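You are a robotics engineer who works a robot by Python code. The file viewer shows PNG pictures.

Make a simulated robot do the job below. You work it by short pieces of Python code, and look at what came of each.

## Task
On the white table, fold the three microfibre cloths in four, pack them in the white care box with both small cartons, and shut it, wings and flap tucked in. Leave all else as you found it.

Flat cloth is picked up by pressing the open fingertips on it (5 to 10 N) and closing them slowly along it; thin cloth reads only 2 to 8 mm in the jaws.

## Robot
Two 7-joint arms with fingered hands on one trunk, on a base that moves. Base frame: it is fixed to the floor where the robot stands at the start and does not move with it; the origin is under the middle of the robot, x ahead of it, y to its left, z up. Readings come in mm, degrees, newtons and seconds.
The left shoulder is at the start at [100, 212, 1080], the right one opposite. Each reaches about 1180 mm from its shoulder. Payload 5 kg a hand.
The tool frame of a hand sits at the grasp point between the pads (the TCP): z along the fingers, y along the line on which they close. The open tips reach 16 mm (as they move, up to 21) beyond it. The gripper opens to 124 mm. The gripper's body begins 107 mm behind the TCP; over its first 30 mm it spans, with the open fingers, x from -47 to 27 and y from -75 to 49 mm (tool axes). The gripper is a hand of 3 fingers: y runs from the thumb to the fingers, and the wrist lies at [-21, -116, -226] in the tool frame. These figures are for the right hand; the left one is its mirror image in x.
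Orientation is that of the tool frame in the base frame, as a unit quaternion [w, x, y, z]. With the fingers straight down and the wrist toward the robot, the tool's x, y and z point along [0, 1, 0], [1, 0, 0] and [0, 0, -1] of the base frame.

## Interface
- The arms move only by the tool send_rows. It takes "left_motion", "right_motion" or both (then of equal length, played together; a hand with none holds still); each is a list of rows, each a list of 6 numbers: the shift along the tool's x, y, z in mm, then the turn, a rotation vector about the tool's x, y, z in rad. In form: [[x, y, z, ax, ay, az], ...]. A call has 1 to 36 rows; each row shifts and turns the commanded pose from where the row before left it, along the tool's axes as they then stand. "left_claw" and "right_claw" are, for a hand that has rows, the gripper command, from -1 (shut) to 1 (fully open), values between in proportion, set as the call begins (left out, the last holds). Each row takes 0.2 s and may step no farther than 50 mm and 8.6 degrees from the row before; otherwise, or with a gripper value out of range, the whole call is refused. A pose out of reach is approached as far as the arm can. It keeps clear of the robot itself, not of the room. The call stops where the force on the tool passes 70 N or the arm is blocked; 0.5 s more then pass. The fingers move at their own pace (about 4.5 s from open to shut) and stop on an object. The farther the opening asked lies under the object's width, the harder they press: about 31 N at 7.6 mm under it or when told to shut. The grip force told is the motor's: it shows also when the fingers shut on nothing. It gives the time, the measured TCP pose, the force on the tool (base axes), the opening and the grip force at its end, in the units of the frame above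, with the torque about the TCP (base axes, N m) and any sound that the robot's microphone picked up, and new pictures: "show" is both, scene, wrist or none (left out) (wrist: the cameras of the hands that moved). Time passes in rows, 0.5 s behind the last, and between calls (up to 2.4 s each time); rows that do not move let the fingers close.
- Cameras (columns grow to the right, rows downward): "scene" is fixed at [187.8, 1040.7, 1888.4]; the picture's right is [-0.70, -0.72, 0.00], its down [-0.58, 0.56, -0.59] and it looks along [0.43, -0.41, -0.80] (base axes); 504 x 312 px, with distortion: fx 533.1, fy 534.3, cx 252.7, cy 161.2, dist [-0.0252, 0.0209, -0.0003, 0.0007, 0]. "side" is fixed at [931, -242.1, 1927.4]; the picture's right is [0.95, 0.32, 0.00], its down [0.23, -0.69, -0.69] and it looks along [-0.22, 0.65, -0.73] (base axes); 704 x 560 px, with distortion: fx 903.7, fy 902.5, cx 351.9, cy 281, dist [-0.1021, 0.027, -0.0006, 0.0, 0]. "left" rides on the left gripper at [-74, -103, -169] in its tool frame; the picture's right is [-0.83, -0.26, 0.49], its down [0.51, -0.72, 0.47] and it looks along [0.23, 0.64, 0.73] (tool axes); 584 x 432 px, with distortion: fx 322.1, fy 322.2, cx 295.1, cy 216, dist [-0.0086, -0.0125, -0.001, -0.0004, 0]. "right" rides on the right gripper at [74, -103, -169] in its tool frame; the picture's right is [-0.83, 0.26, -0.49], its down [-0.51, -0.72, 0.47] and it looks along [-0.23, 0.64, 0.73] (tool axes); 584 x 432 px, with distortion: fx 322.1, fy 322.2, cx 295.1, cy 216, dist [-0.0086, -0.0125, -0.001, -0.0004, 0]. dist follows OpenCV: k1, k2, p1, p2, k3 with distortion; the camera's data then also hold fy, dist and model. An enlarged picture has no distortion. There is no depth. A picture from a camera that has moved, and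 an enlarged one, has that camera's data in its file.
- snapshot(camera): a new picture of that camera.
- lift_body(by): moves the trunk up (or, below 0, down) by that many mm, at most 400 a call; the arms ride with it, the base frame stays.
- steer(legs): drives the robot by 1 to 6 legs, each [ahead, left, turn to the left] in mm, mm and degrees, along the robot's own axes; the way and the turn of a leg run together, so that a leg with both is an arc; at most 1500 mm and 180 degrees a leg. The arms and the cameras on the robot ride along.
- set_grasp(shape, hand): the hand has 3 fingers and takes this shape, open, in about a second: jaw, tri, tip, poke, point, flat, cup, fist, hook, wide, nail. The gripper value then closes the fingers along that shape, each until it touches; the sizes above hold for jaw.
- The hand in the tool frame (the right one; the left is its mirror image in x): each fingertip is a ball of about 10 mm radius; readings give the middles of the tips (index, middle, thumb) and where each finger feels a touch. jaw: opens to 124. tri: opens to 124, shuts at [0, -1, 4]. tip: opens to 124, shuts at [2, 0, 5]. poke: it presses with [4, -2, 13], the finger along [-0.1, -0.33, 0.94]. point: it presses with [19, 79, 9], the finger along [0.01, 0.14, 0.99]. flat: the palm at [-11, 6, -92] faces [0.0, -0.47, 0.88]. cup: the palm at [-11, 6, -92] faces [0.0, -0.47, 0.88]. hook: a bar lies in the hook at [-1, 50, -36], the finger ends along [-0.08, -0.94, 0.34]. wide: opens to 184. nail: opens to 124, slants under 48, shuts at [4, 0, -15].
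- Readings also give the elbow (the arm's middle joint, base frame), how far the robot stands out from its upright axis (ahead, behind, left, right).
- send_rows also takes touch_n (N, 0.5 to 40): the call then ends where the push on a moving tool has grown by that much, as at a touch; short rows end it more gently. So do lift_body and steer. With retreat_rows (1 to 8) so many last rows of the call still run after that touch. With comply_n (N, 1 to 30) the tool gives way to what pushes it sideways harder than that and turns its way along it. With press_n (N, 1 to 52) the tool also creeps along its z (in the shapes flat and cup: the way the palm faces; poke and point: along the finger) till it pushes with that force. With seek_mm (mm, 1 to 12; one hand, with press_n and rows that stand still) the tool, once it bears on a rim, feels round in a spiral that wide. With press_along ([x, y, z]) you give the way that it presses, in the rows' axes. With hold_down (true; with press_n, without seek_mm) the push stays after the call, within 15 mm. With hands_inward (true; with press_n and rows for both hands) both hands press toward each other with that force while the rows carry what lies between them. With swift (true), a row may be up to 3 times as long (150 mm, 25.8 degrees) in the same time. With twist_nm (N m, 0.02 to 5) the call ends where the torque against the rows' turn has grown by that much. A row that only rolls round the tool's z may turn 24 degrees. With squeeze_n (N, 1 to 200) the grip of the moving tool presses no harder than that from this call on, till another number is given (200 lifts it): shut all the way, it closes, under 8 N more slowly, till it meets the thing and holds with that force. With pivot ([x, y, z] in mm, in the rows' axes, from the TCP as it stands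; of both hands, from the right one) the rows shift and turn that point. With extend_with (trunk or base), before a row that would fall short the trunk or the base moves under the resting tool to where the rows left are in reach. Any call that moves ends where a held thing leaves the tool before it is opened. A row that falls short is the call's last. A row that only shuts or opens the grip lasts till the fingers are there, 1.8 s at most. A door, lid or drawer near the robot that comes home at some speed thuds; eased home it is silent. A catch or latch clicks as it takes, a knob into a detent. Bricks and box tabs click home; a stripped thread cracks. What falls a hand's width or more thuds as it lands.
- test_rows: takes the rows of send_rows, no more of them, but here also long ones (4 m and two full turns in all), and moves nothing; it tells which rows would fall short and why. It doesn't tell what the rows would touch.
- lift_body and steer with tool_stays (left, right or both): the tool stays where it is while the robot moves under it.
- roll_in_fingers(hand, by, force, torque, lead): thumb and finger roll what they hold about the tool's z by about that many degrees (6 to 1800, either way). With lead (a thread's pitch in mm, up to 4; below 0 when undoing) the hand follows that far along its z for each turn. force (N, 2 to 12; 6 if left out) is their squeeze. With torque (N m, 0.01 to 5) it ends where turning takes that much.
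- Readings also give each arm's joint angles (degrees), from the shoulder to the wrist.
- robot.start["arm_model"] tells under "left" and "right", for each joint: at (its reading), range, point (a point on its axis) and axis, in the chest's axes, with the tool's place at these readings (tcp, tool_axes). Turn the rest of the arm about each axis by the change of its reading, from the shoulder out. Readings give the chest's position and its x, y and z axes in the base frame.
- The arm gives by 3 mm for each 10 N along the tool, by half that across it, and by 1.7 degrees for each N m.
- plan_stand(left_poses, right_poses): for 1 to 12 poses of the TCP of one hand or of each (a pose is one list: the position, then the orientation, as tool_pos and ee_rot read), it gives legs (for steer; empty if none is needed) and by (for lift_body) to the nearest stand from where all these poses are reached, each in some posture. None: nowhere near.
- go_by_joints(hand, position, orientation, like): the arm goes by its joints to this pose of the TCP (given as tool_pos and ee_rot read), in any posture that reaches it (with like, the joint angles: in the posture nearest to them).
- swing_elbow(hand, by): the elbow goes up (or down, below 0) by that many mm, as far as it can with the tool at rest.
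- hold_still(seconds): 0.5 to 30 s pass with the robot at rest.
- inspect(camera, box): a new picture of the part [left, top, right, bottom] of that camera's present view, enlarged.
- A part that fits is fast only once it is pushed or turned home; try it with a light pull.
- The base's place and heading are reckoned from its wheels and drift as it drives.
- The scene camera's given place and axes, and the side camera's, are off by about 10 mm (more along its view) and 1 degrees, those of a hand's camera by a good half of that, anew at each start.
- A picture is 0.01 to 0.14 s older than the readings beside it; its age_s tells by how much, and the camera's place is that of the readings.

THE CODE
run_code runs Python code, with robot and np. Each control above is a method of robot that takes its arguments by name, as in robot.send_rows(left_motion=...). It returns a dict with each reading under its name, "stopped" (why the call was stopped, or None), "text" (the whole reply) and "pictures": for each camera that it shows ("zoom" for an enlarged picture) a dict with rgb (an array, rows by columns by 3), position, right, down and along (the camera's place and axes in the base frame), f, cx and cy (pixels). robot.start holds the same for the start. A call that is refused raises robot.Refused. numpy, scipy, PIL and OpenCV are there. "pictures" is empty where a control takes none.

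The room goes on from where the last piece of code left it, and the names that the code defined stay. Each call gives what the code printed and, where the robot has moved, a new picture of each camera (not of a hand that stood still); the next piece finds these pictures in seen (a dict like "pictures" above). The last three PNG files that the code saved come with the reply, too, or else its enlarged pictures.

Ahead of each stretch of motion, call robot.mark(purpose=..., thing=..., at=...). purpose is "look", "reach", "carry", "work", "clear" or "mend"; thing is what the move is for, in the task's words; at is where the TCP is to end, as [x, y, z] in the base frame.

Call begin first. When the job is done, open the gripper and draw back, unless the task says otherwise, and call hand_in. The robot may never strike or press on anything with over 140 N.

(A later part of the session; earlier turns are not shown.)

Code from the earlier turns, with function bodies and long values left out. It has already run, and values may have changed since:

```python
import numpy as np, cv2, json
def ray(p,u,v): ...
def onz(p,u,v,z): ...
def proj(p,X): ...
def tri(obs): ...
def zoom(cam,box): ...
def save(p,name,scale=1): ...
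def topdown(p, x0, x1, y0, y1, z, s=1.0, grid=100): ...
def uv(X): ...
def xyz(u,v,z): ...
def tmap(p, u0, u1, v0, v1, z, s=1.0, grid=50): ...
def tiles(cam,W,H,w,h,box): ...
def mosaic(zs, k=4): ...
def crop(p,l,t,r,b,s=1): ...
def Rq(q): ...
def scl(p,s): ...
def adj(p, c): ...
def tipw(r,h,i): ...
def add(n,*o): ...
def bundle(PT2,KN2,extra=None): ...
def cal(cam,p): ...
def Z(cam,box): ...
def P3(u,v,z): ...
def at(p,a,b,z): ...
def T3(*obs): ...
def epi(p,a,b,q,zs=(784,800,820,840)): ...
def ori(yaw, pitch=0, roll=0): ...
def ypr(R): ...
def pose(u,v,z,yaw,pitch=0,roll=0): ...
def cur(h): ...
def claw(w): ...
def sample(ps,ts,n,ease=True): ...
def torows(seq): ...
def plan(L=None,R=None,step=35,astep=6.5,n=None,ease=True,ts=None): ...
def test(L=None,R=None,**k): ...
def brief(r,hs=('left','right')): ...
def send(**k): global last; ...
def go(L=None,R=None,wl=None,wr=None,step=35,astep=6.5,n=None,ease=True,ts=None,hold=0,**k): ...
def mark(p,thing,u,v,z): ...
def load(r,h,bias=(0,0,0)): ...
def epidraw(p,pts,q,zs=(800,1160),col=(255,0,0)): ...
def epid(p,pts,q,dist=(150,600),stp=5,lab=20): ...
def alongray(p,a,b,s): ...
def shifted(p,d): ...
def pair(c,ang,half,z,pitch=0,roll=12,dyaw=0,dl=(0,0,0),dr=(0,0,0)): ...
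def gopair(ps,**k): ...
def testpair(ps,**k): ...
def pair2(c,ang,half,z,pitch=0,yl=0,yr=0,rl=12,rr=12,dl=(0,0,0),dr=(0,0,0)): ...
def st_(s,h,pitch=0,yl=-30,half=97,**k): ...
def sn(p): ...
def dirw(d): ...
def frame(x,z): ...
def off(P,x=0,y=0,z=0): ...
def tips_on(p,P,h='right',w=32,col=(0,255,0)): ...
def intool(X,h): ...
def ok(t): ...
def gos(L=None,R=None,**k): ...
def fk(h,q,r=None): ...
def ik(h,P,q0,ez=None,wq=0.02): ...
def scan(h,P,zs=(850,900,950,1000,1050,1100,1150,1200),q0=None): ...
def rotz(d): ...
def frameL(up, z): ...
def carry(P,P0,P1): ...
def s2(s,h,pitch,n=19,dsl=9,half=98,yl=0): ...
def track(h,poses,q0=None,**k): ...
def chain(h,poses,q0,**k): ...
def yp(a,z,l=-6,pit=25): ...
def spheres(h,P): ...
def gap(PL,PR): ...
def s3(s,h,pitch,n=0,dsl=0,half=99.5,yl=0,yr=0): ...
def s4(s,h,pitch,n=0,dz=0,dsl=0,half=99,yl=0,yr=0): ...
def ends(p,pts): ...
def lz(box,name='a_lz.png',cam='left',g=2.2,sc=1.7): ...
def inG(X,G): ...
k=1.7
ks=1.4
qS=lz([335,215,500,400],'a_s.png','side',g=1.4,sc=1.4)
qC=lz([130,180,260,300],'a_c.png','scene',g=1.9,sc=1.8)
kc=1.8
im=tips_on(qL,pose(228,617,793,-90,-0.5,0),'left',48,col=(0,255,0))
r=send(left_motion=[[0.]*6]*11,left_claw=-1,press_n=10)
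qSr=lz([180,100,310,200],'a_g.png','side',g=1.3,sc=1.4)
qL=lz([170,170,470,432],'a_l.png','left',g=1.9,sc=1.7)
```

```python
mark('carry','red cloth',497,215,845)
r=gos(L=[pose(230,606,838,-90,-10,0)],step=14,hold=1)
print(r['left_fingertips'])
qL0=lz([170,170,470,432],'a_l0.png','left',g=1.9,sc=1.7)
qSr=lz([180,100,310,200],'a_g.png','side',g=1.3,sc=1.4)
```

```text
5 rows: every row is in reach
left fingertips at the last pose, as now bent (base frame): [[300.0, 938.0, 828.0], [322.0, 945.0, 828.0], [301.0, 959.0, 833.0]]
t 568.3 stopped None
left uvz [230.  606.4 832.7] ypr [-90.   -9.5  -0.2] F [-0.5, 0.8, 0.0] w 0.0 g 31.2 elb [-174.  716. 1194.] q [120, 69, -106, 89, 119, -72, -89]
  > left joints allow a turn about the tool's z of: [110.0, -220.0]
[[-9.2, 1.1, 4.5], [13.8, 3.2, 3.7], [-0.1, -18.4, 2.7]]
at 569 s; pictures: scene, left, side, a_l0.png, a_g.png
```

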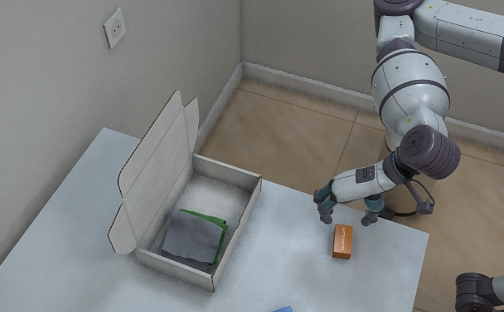

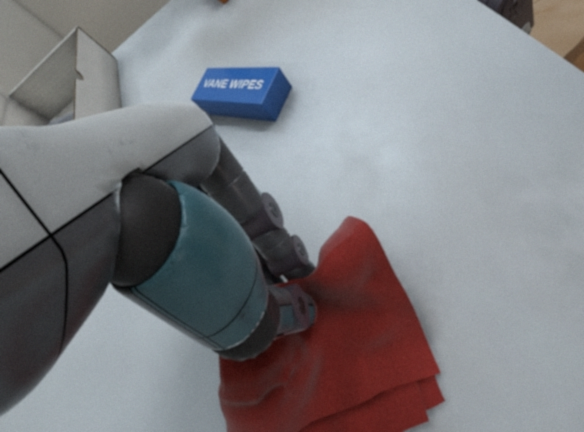

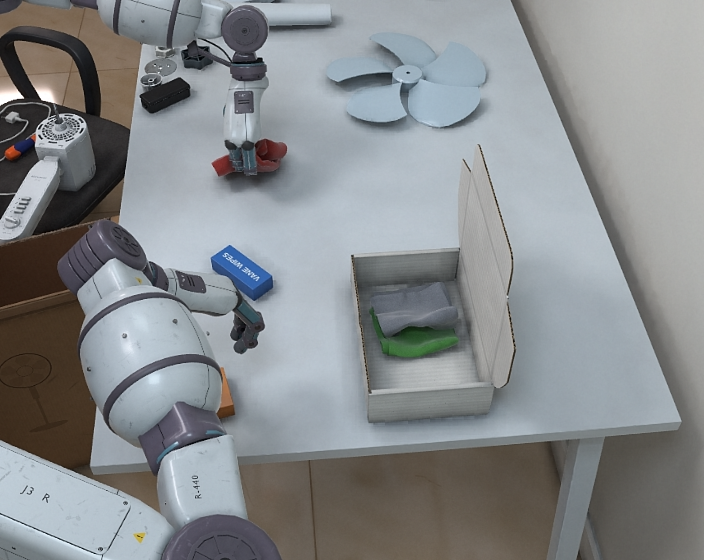

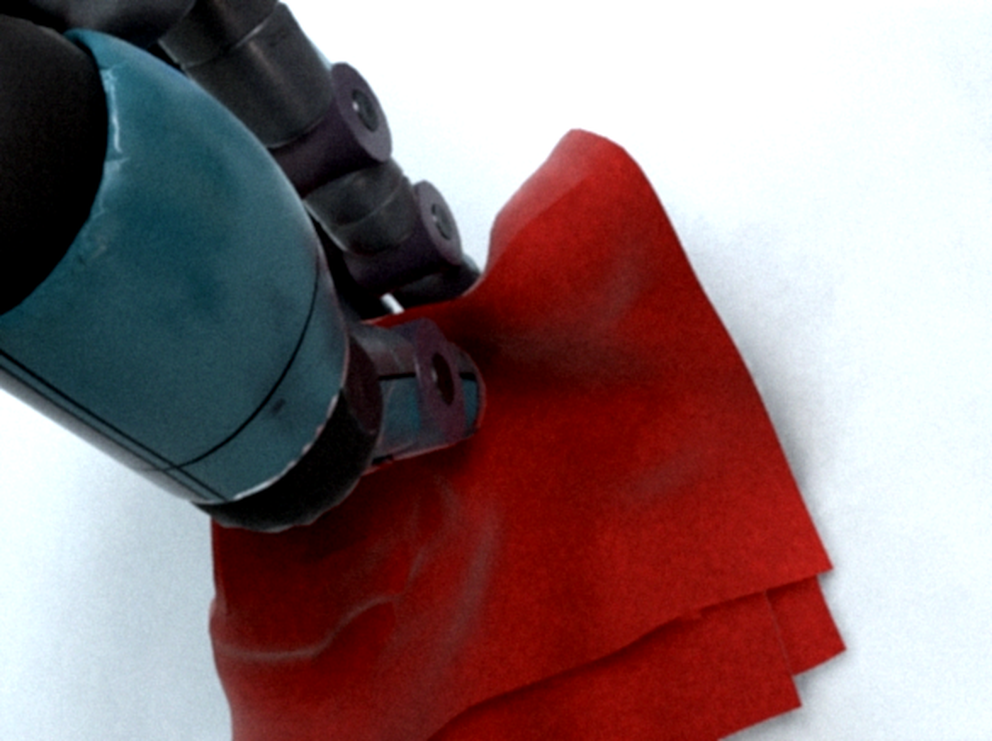

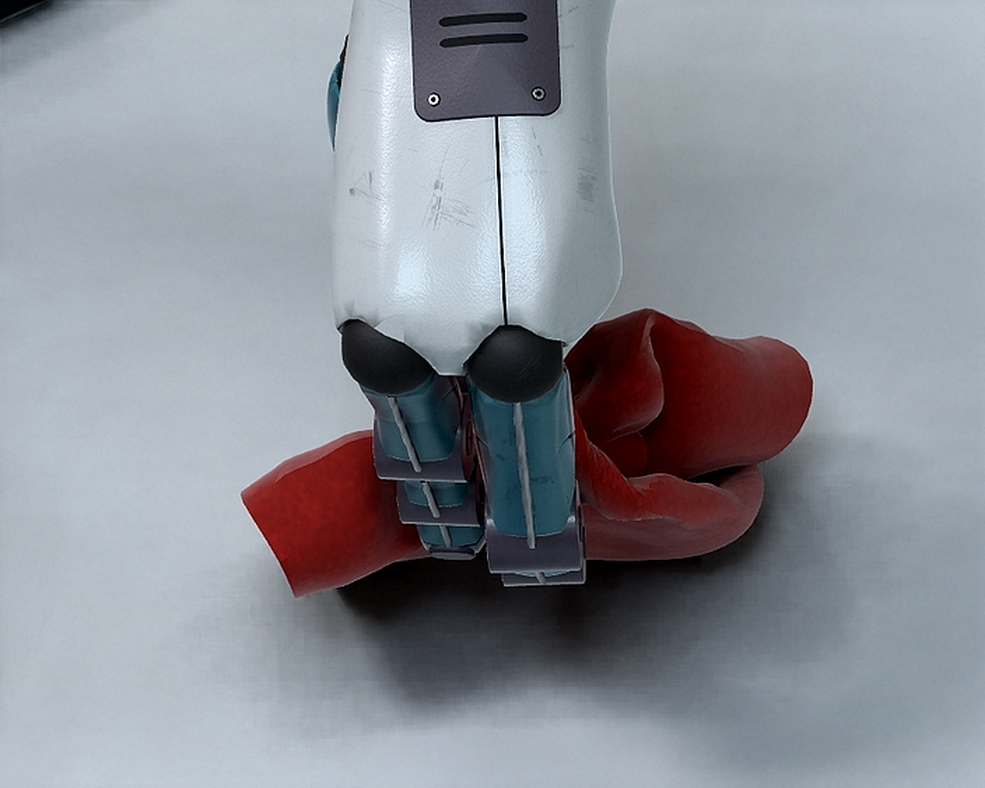

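```python
ends(qL0,dict(top=(832/k,568/k,787),c2=(845/k,650/k,782),c3=(800/k,706/k,782)))
path=[pose(270,560,915,-90,-16,1),pose(400,470,945,-90,-24,3),pose(478,410,930,-90,-32,4),pose(489,362,908,-90,-38,4)]
r=gos(L=path,step=28,hold=2)
print(r['left_fingertips'])
qS=lz([335,170,500,370],'a_s.png','side',g=1.4,sc=1.4)
qL=lz([170,170,470,432],'a_l.png','left',g=1.9,sc=1.7)
qR=lz([120,0,330,130],'a_r.png','right',g=1.5,sc=1.7)
```

```text
top [178.2 683.7 787. ]
c2 [184.3 698.  782. ]
c3 [198. 704. 782.]
20 rows: every row is in reach
left fingertips at the last pose, as now bent (base frame): [[635.0, 820.0, 903.0], [657.0, 827.0, 903.0], [638.0, 837.0, 916.0]]
t 573.0 stopped None
left uvz [488.2 361.  907.4] ypr [-90.  -38.2   4.3] F [-0.9, 1.4, -0.2] w 0.0 g 31.4 elb [ 109.  512. 1255.] q [128, 26, -111, 72, 100, -74, -60]
  > left_mean force: [-0.76, 1.43, -0.09]
  > right_mean force: [0.22, -0.4, -0.3]
  > left joints allow a turn about the tool's z of: [120.0, -210.0]
[[-9.2, 1.1, 4.5], [13.8, 3.2, 3.7], [0.3, -17.9, 3.4]]
at 573 s; pictures: scene, left, side, a_s.png, a_l.png, a_r.png
```

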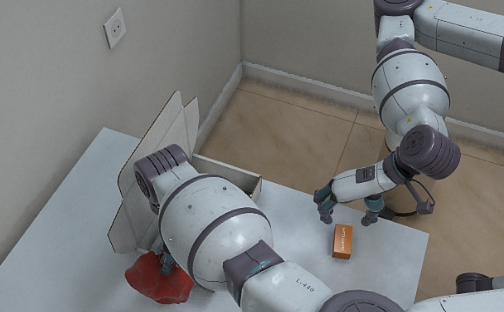

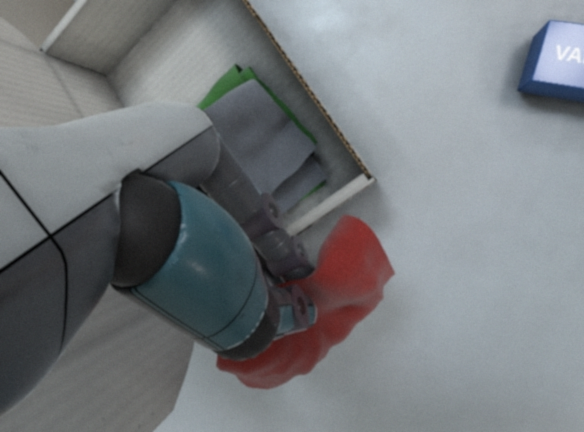

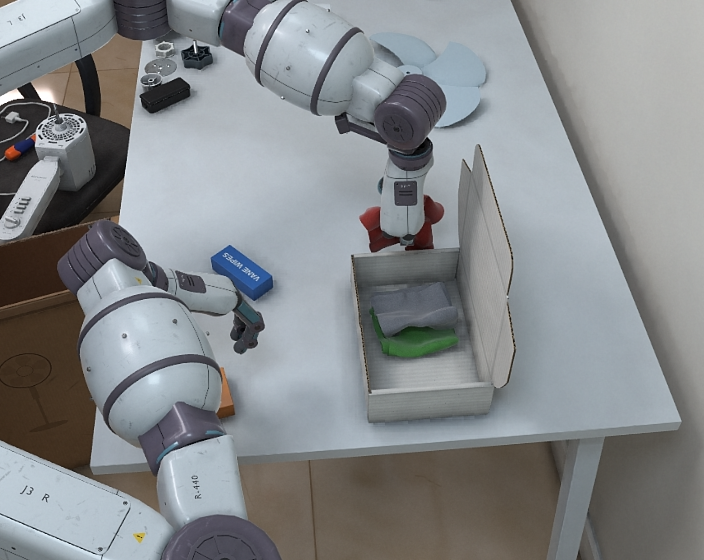

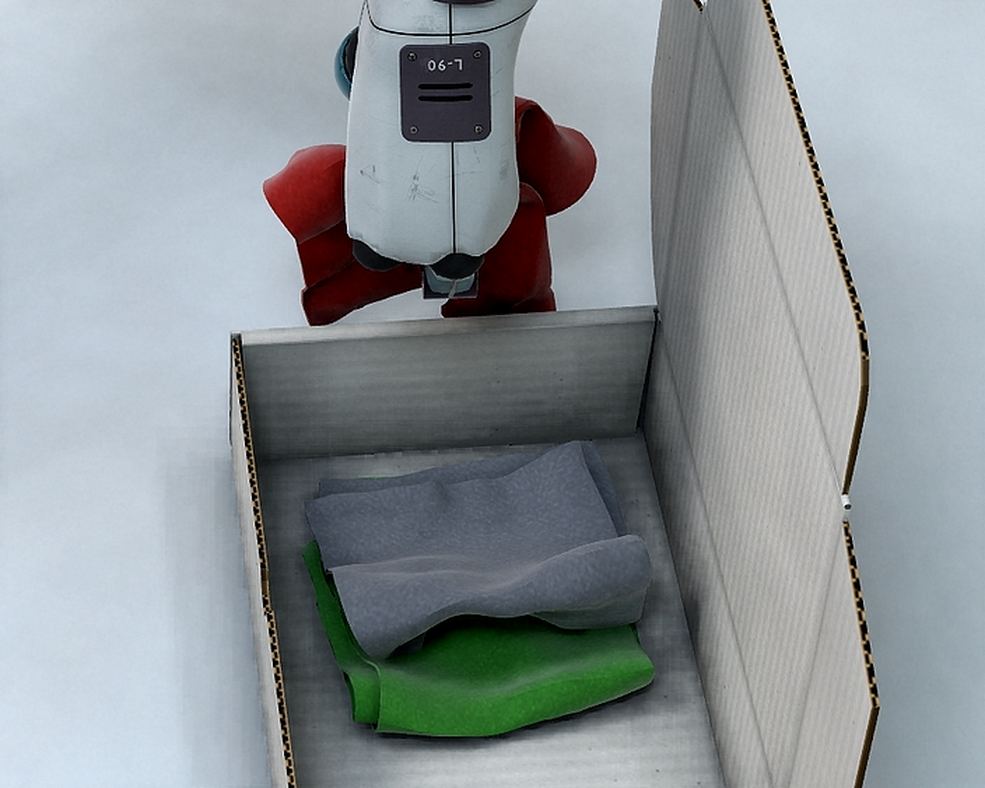

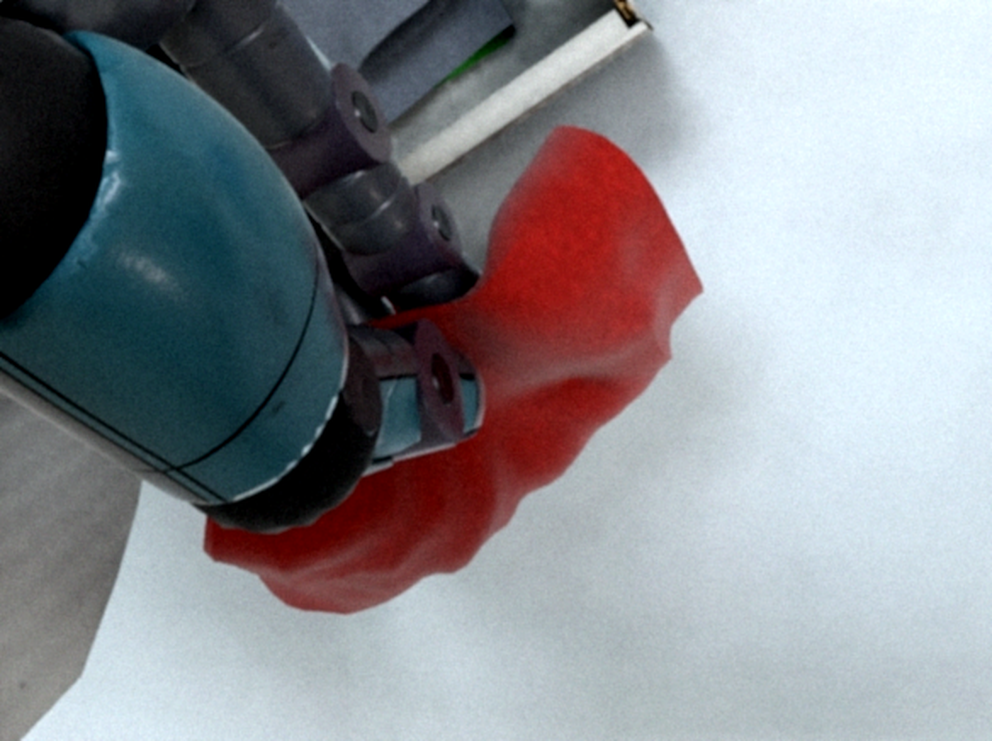

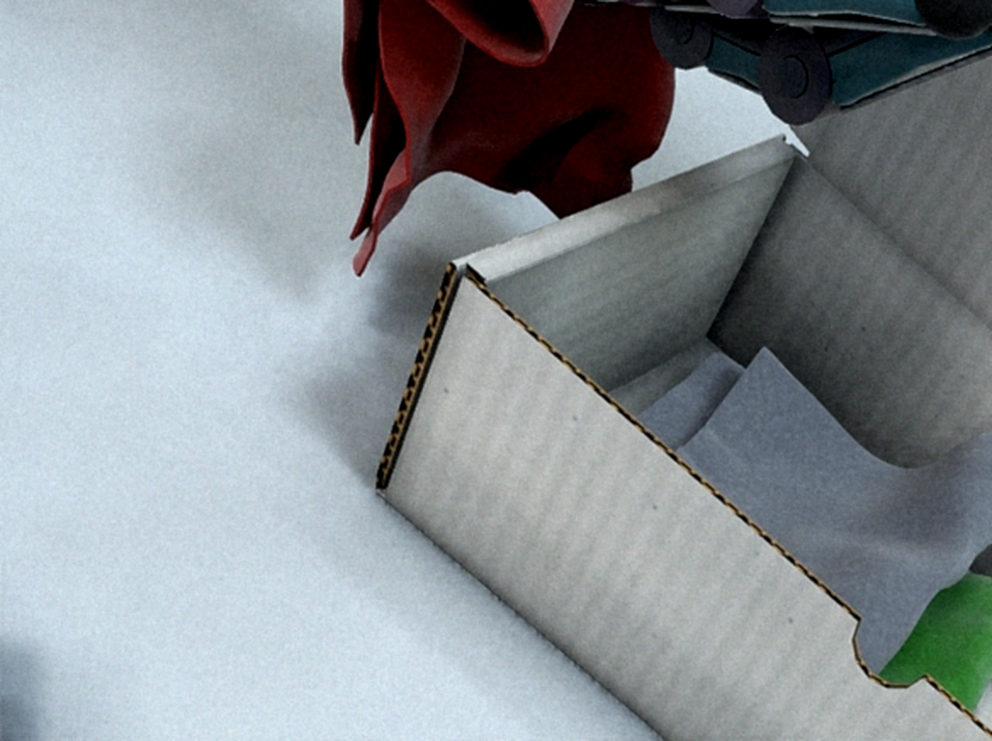

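```python
lay=[pose(491,312,894,-90,-40,4),pose(492,268,880,-90,-40,4),pose(492,235,863,-90,-40,4),pose(492,212,845,-90,-39,4)]
r=gos(L=lay,step=14,hold=2)
qS=lz([335,215,500,400],'a_s.png','side',g=1.4,sc=1.4)
qC=lz([130,180,260,300],'a_c.png','scene',g=1.9,sc=1.8)
qL=lz([170,170,500,432],'a_l.png','left',g=2.4,sc=1.7)
```

```text
16 rows: every row is in reach
left fingertips at the last pose, as now bent (base frame): [[699.0, 685.0, 841.0], [721.0, 692.0, 840.0], [702.0, 702.0, 854.0]]
t 576.9 stopped None
left uvz [491.8 211.8 845.3] ypr [-90.2 -39.1   3.7] F [-1.1, 1.5, 0.1] w 0.0 g 31.0 elb [ 161.  415. 1222.] q [123, 13, -112, 69, 98, -72, -49]
  > left_mean force: [-1.11, 1.57, 0.05]
  > right_mean force: [-0.01, -0.25, -0.44]
  > left joints allow a turn about the tool's z of: [70.0, -210.0]
at 577 s; pictures: scene, left, side, a_s.png, a_c.png, a_l.png
```

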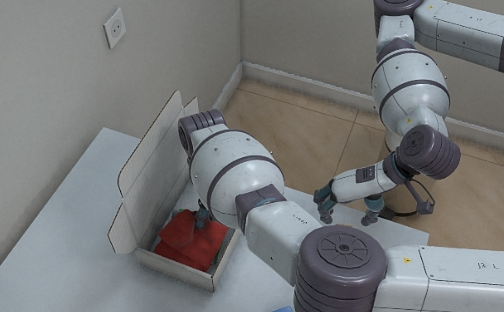

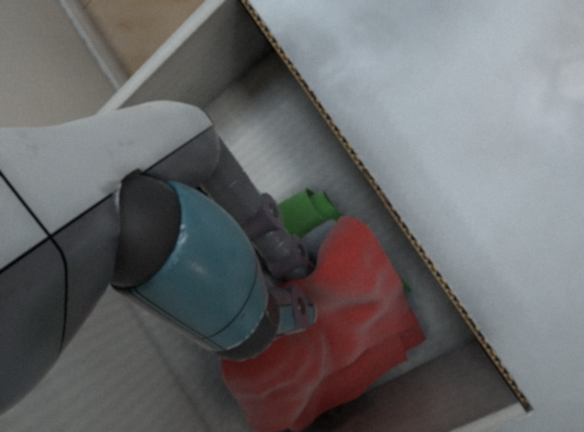

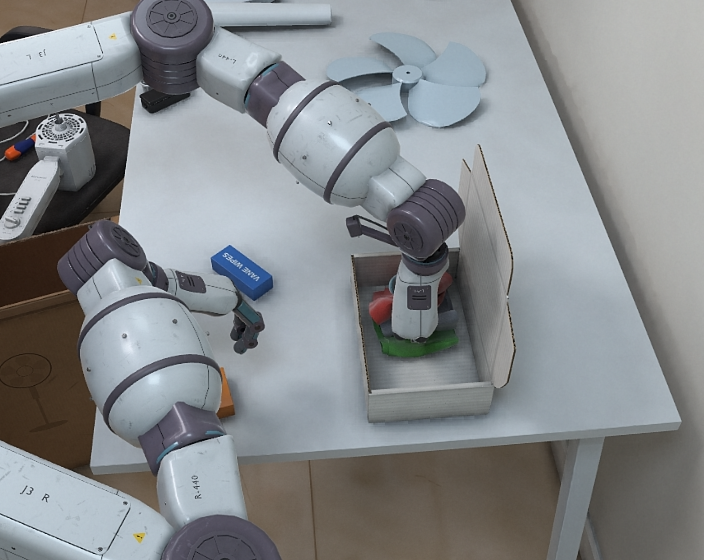

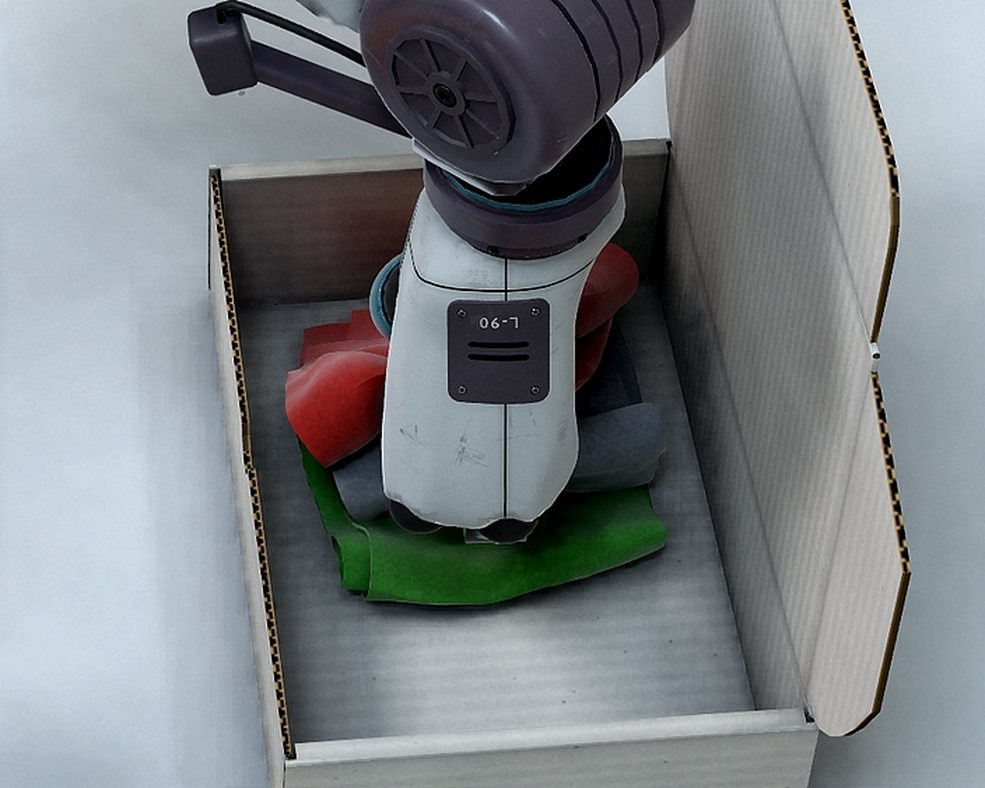

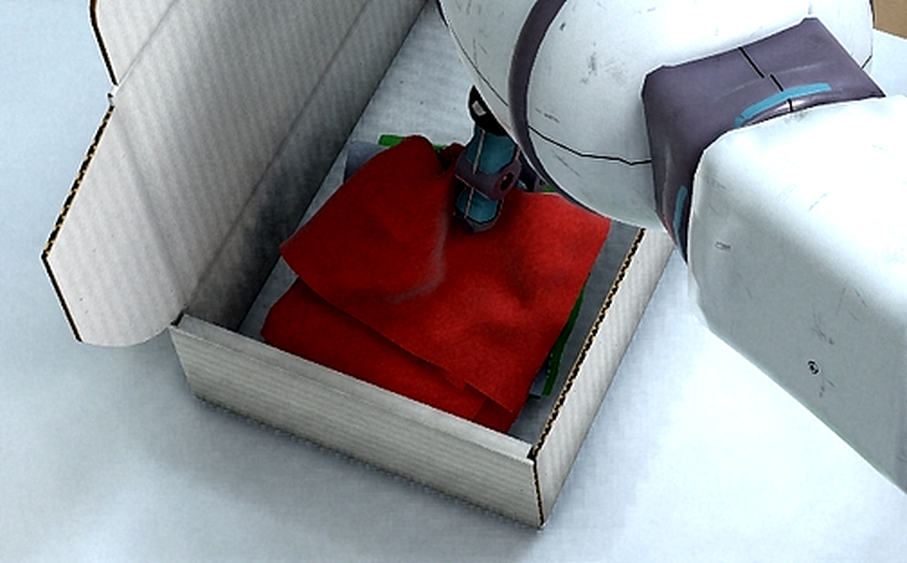

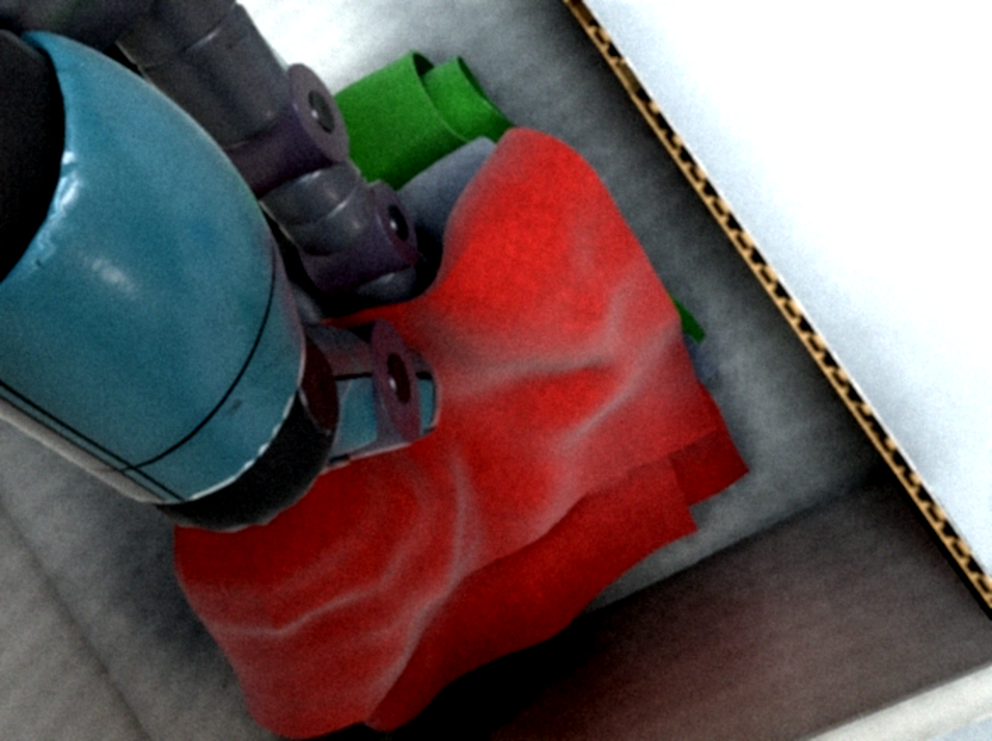

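```python
r=gos(L=[pose(493,203,840,-90,-40,4),pose(494,194,833,-90,-41,4)],step=8)
mark('clear','red cloth',485,175,935)
r=go(L=[pose(494,192,839,-90,-41,4)],wl=32,n=5,hold=3)
r=gos(L=[pose(494,170,855,-90,-39,4),pose(492,158,885,-90,-33,4),pose(485,172,940,-88,-22,4)],step=18,hold=1)
qS=lz([335,215,500,400],'a_s.png','side',g=1.4,sc=1.4)
qC=lz([130,180,260,300],'a_c.png','scene',g=1.9,sc=1.8)
qL=lz([250,220,500,432],'a_l.png','left',g=2.2,sc=1.7)
```

```text
4 rows: every row is in reach
left fingertips at the last pose, as now bent (base frame): [[708.0, 670.0, 828.0], [730.0, 677.0, 828.0], [711.0, 686.0, 842.0]]
t 578.1 stopped None
left uvz [493.6 193.9 831.9] ypr [-90.1 -40.9   3.9] F [-1.0, 1.4, 0.1] w 0.0 g 31.2 elb [ 168.  394. 1213.] q [122, 10, -112, 67, 96, -72, -48]
  > left joints allow a turn about the tool's z of: [60.0, -200.0]
t 580.8 stopped None
left uvz [494.3 191.8 839.3] ypr [-90.  -40.8   4. ] F [-0.8, 1.9, 0.5] w 33.1 g 0.0 elb [ 168.  394. 1217.] q [123, 10, -112, 67, 96, -72, -48]
  > left_mean force: [-1.0, 1.73, 0.31]
  > right_mean force: [-0.08, -0.26, -0.31]
  > left joints allow a turn about the tool's z of: [60.0, -200.0]
9 rows: every row is in reach
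left fingertips at the last pose, as now bent (base frame): [[719.0, 624.0, 925.0], [741.0, 634.0, 927.0], [706.0, 671.0, 947.0]]
t 583.2 stopped None
left uvz [484.6 171.3 940.3] ypr [-88.1 -22.2   4.3] F [-0.5, 0.9, 0.3] w 33.1 g 0.1 elb [ 139.  462. 1244.] q [125, 19, -101, 74, 106, -70, -50]
  > left joints allow a turn about the tool's z of: [120.0, -220.0]
at 583 s; pictures: scene, left, side, a_s.png, a_c.png, a_l.png
```

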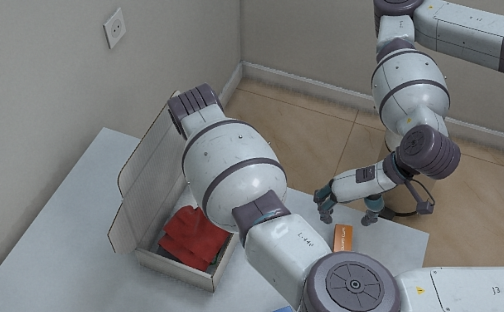

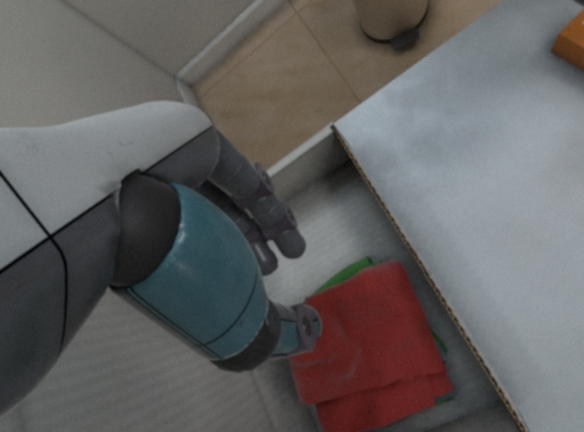

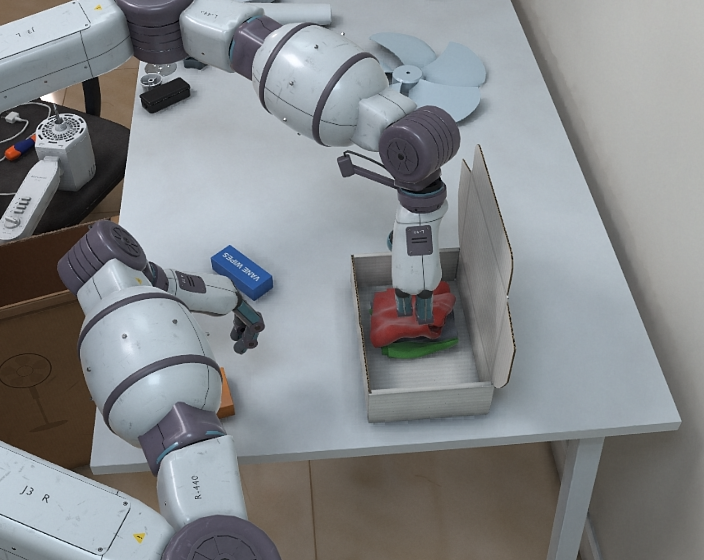

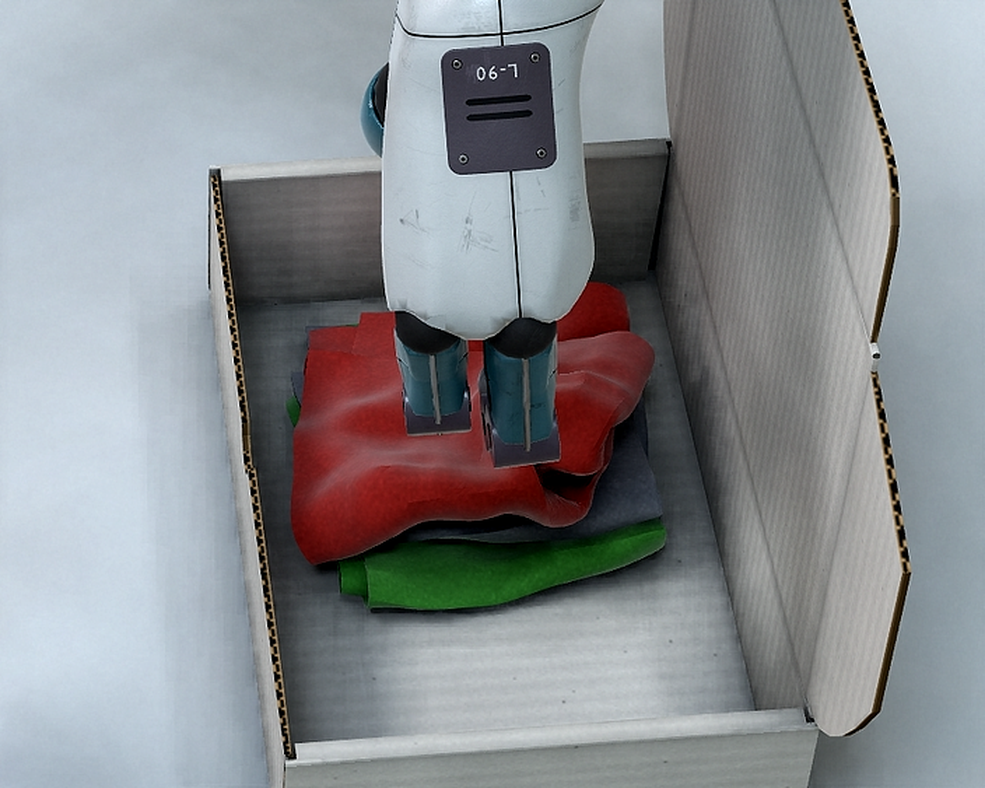

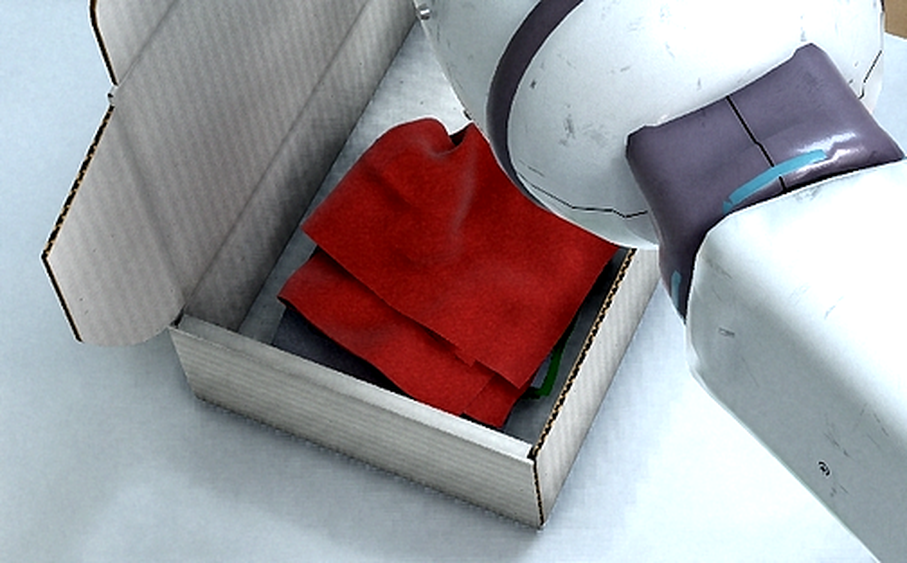

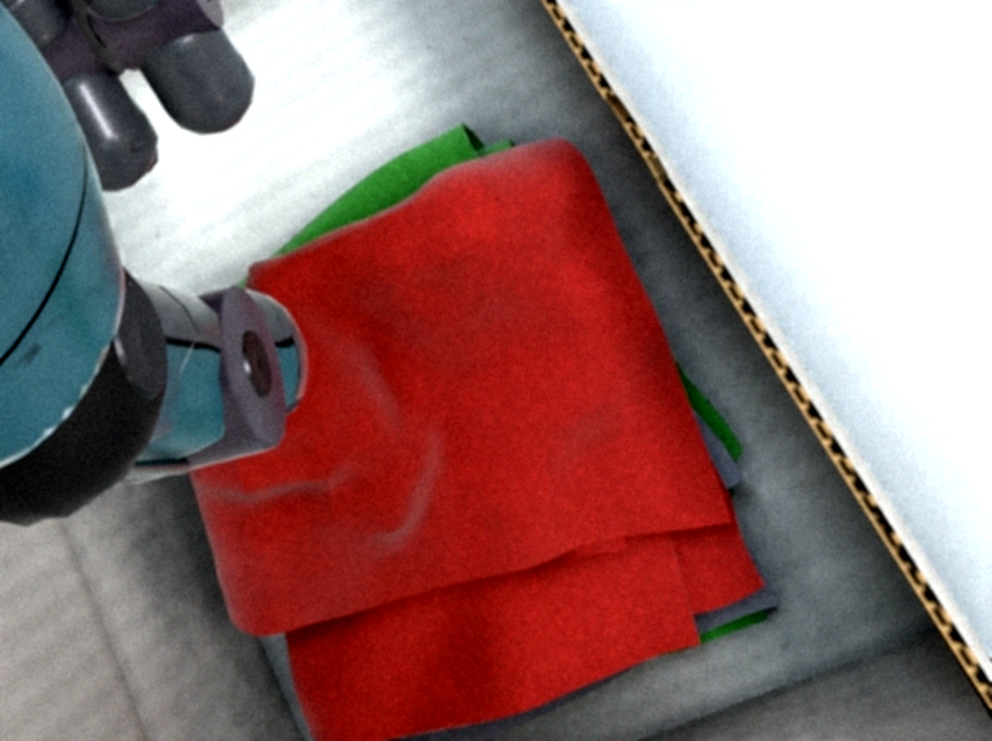

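```python
def t3(nm,*o):
    X,e=T3(*o); print(nm,X,np.round(e,1))
t3('top -u',(qS,306/ks,350/ks),(qC,522/kc,391/kc))
t3('bot1 -u',(qS,309/ks,330/ks),(qC,502/kc,426/kc))
t3('bot2 -u',(qS,360/ks,313/ks),(qC,460/kc,416/kc))
t3('top +u',(qS,655/ks,348/ks),(qC,302/kc,227/kc))
t3('bot +u',(qS,624/ks,290/ks),(qC,277/kc,296/kc))
t3('bulge',(qS,560/ks,470/ks),(qC,430/kc,119/kc))
t3('bulge2',(qS,610/ks,428/ks),(qC,385/kc,133/kc))
t3('crease -u',(qS,310/ks,562/ks),(qL,570/k,143/k))
ends(qL,dict(top=(732/k,523/k,808),b1=(765/k,585/k,800),b2=(697/k,642/k,802),topu=(245/k,630/k,840),botu=(312/k,740/k,820)))
ends(qS,dict(g1=(340/ks,592/ks,790),g2=(371/ks,607/ks,790),g3=(480/ks,607/ks,790),g4=(666/ks,545/ks,792),fl=(753/ks,705/ks,787)))
qR=lz([200,20,380,200],'a_r.png','right',g=1.5,sc=1.7)
```

```text
top -u [443.6 274.1 805.6] [0.2 0.2]
bot1 -u [446.7 291.1 798.4] [0.2 0.2]
bot2 -u [467.  295.2 801.8] [0.7 0.7]
top +u [574.  243.8 827.5] [0.8 0.8]
bot +u [568.8 279.7 822.5] [0.3 0.3]
bulge [531.1 174.2 844.5] [5.1 5.1]
bulge2 [549.9 190.5 846.2] [2.7 2.7]
crease -u [435.7 182.8 787.5] [0.2 0.2]
top [446.6 282.9 808. ]
b1 [448.3 300.3 800. ]
b2 [470.  306.1 802. ]
topu [566.2 256.7 840. ]
botu [571.9 291.2 820. ]
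g1 [445.4 165.5 790. ]
g2 [456.1 157.5 790. ]
g3 [496.7 153.9 790. ]
g4 [570.7 175.8 792. ]
fl [590.8 102.4 787. ]
at 583 s; pictures: a_r.png
```

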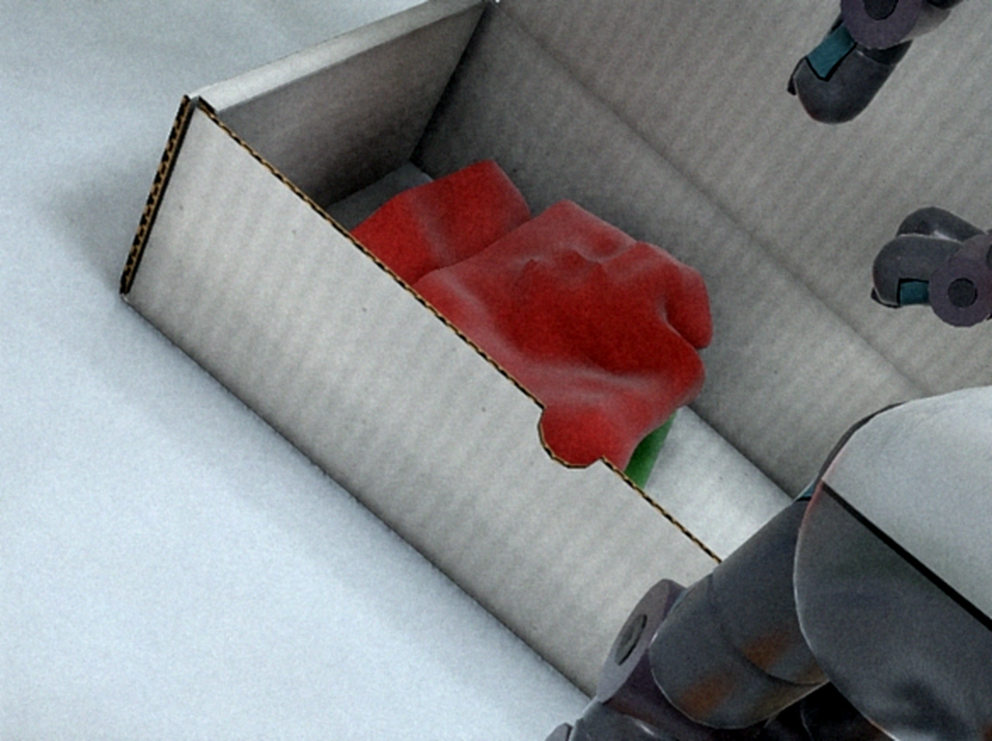

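```python
qO=lz([170,270,330,400],'a_r.png','right',g=1.3,sc=1.7)
qOc=lz([315,210,375,270],'a_c.png','scene',g=1.3,sc=1.8)
qB=lz([200,235,290,310],'a_s.png','side',g=1.3,sc=1.4)
PB=pose(225,358+10,799,-138.5,4,0); PBx=pose(490,130,803,-90,4,0)
t=test([pose(380,270,950,-110,-8,2),off(PB,0,0,-70),PB],None)
PO=pose(185,105,799.5,13,0,0)
t=test(None,[PO,pose(190,105,900,20,0,0),pose(400,110,920,70,0,0),pose(490,117,900,90,0,0),pose(490,117,831,90,0,0)])
```

```text
16 rows: every row is in reach
left fingertips at the last pose, as now bent (base frame): [[381.0, 700.0, 797.0], [403.0, 690.0, 797.0], [411.0, 745.0, 794.0]]
25 rows: every row is in reach
right fingertips at the last pose, as now bent (base frame): [[719.0, 634.0, 826.0], [743.0, 643.0, 826.0], [761.0, 564.0, 827.0]]
at 583 s; pictures: scene, side, a_r.png, a_c.png, a_s.png
```

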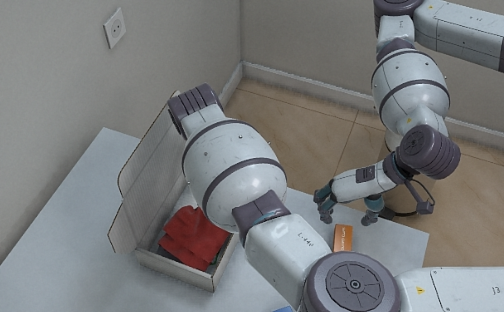

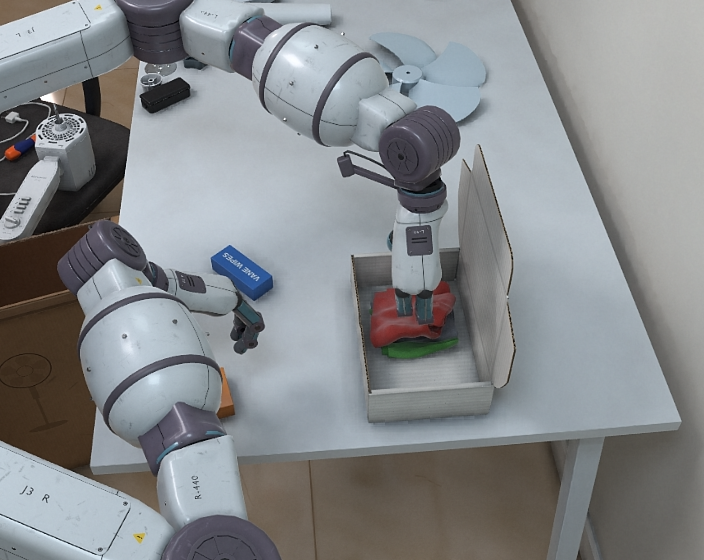

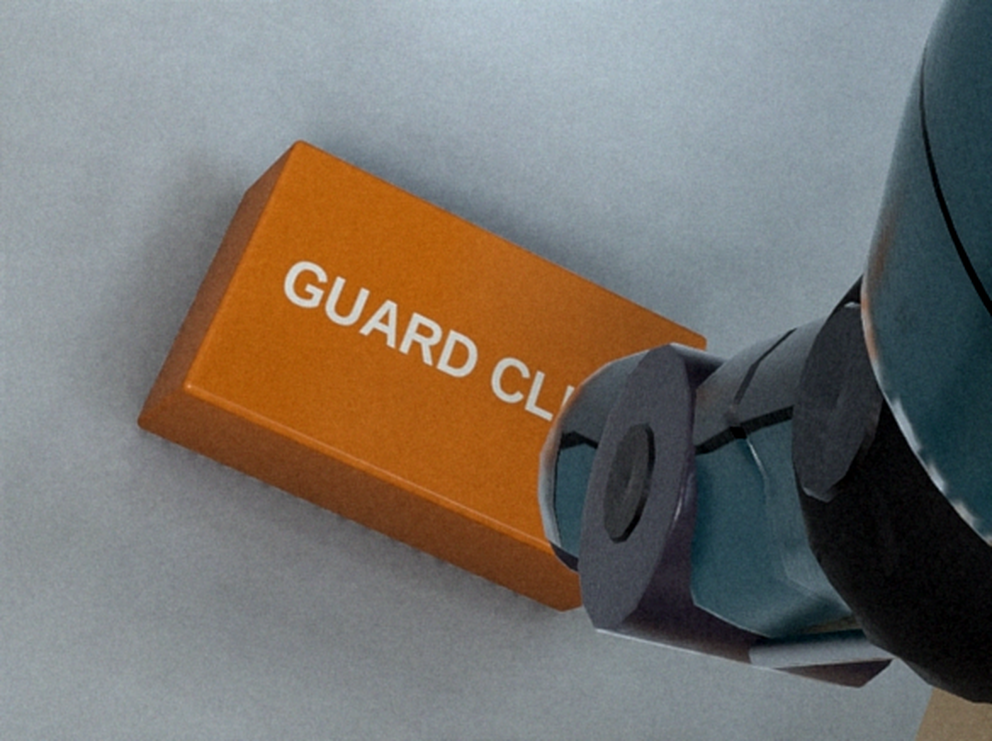

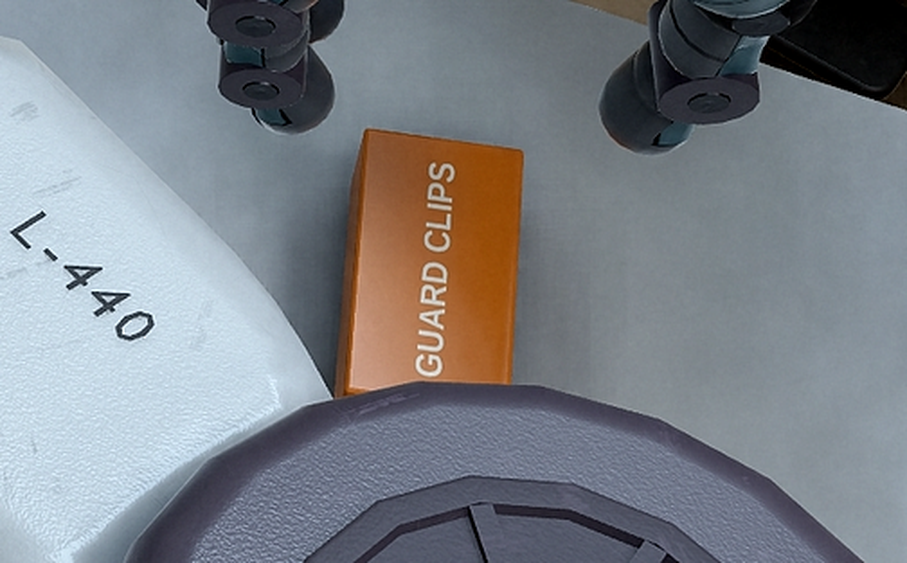

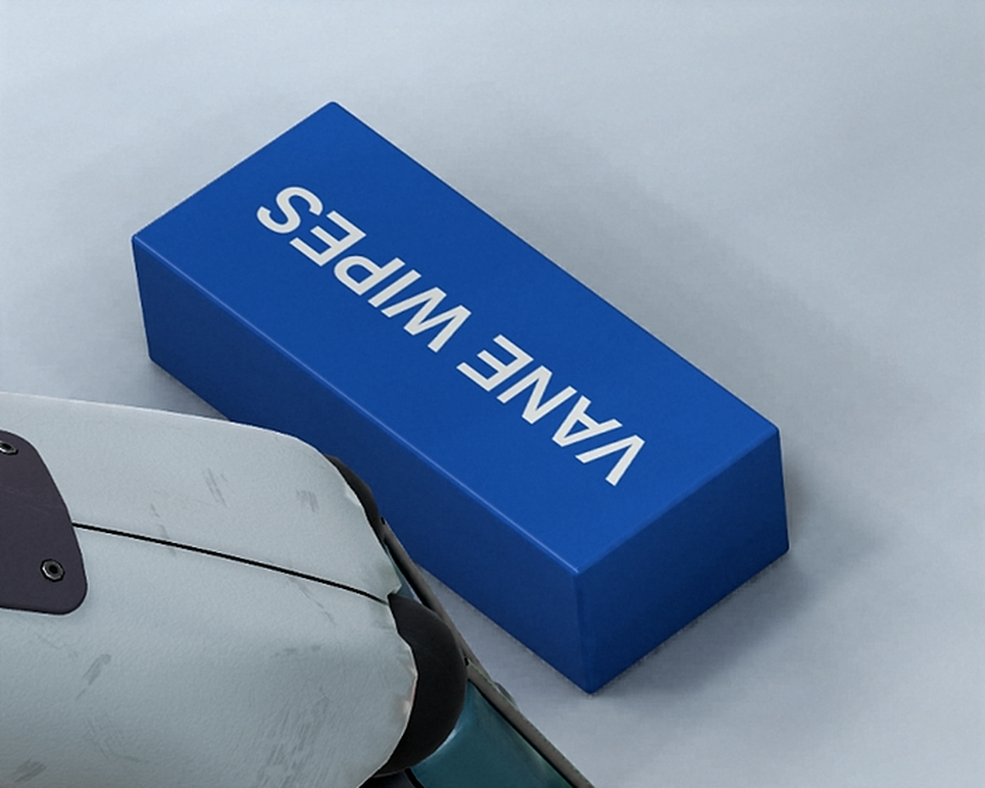

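```python
o=[at(qO,a/k,b/k,z) for a,b,z in ((299,141,807.5),(186,387,807.5),(706,335,807.5),(137,425,780.5),(562,610,780.5))]
print(o); co=(o[1]+o[2])/2; print('orange centre',co,np.degrees(np.arctan2(*(o[0]-o[1])[1::-1])),np.linalg.norm(o[0]-o[1]),np.linalg.norm(o[0]-o[2]))
b=[at(qB,a/ks,b_/ks,812) for a,b_ in ((332,101),(132,238),(577,573),(779,430))]; print(b,np.mean(b,0), at(qB,591/ks,693/ks,784))
PO=pose(co[0],co[1]+2,799.5,13,0,0)
mark('reach','blue carton',225,366,799)
r=gos(L=[pose(380,270,950,-110,-8,2),pose(228,366,870,-138.5,4,0)],R=[pose(co[0],co[1]+2,860,13,0,0),PO],wl=64,wr=58,step=30,hold=1)
qL=lz([200,200,480,432],'a_l.png','left',g=1.5,sc=1.7)
qO=lz([170,200,400,400],'a_r.png','right',g=1.3,sc=1.7)
```

```text
[array([190.1, 143.9, 807.5]), array([152.9, 135.8, 807.5]), array([205.9,  73.4, 807.5]), array([152.8, 135.9, 780.5]), array([168.1,  65. , 780.5])]
orange centre [179.4 104.6 807.5] 12.281133038646702 38.114397795679224 72.22082325060323
[array([205.5, 413.2, 812. ]), array([173. , 383.9, 812. ]), array([244.5, 303. , 812. ]), array([277.4, 331.5, 812. ])] [225.1 357.9 812. ] [244.6 302.4 784. ]
15 rows: every row is in reach
left fingertips at the last pose, as now bent (base frame): [[385.0, 700.0, 867.0], [406.0, 690.0, 867.0], [415.0, 744.0, 864.0]]
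right fingertips at the last pose, as now bent (base frame): [[491.0, 496.0, 794.0], [506.0, 475.0, 795.0], [432.0, 440.0, 796.0]]
t 586.8 stopped None
left uvz [226.7 365.1 870.4] ypr [-138.1    4.1    0.1] F [-0.2, 0.2, -0.2] w 61.8 g 0.0 elb [ -38.  657. 1163.] q [113, 51, -95, 97, 124, -91, -106]
right uvz [179.6 106.4 799.5] ypr [13.4  0.2 -0.3] F [0.0, -0.4, -0.2] w 58.3 g 0.2 elb [ 198. -364. 1042.] q [96, 39, -96, 138, 25, -95, 96]
  > left joints allow a turn about the tool's z of: [80.0, -250.0]
  > right joints allow a turn about the tool's z of: [60.0, -270.0]
at 587 s; pictures: scene, right, left, side, a_l.png, a_r.png
```

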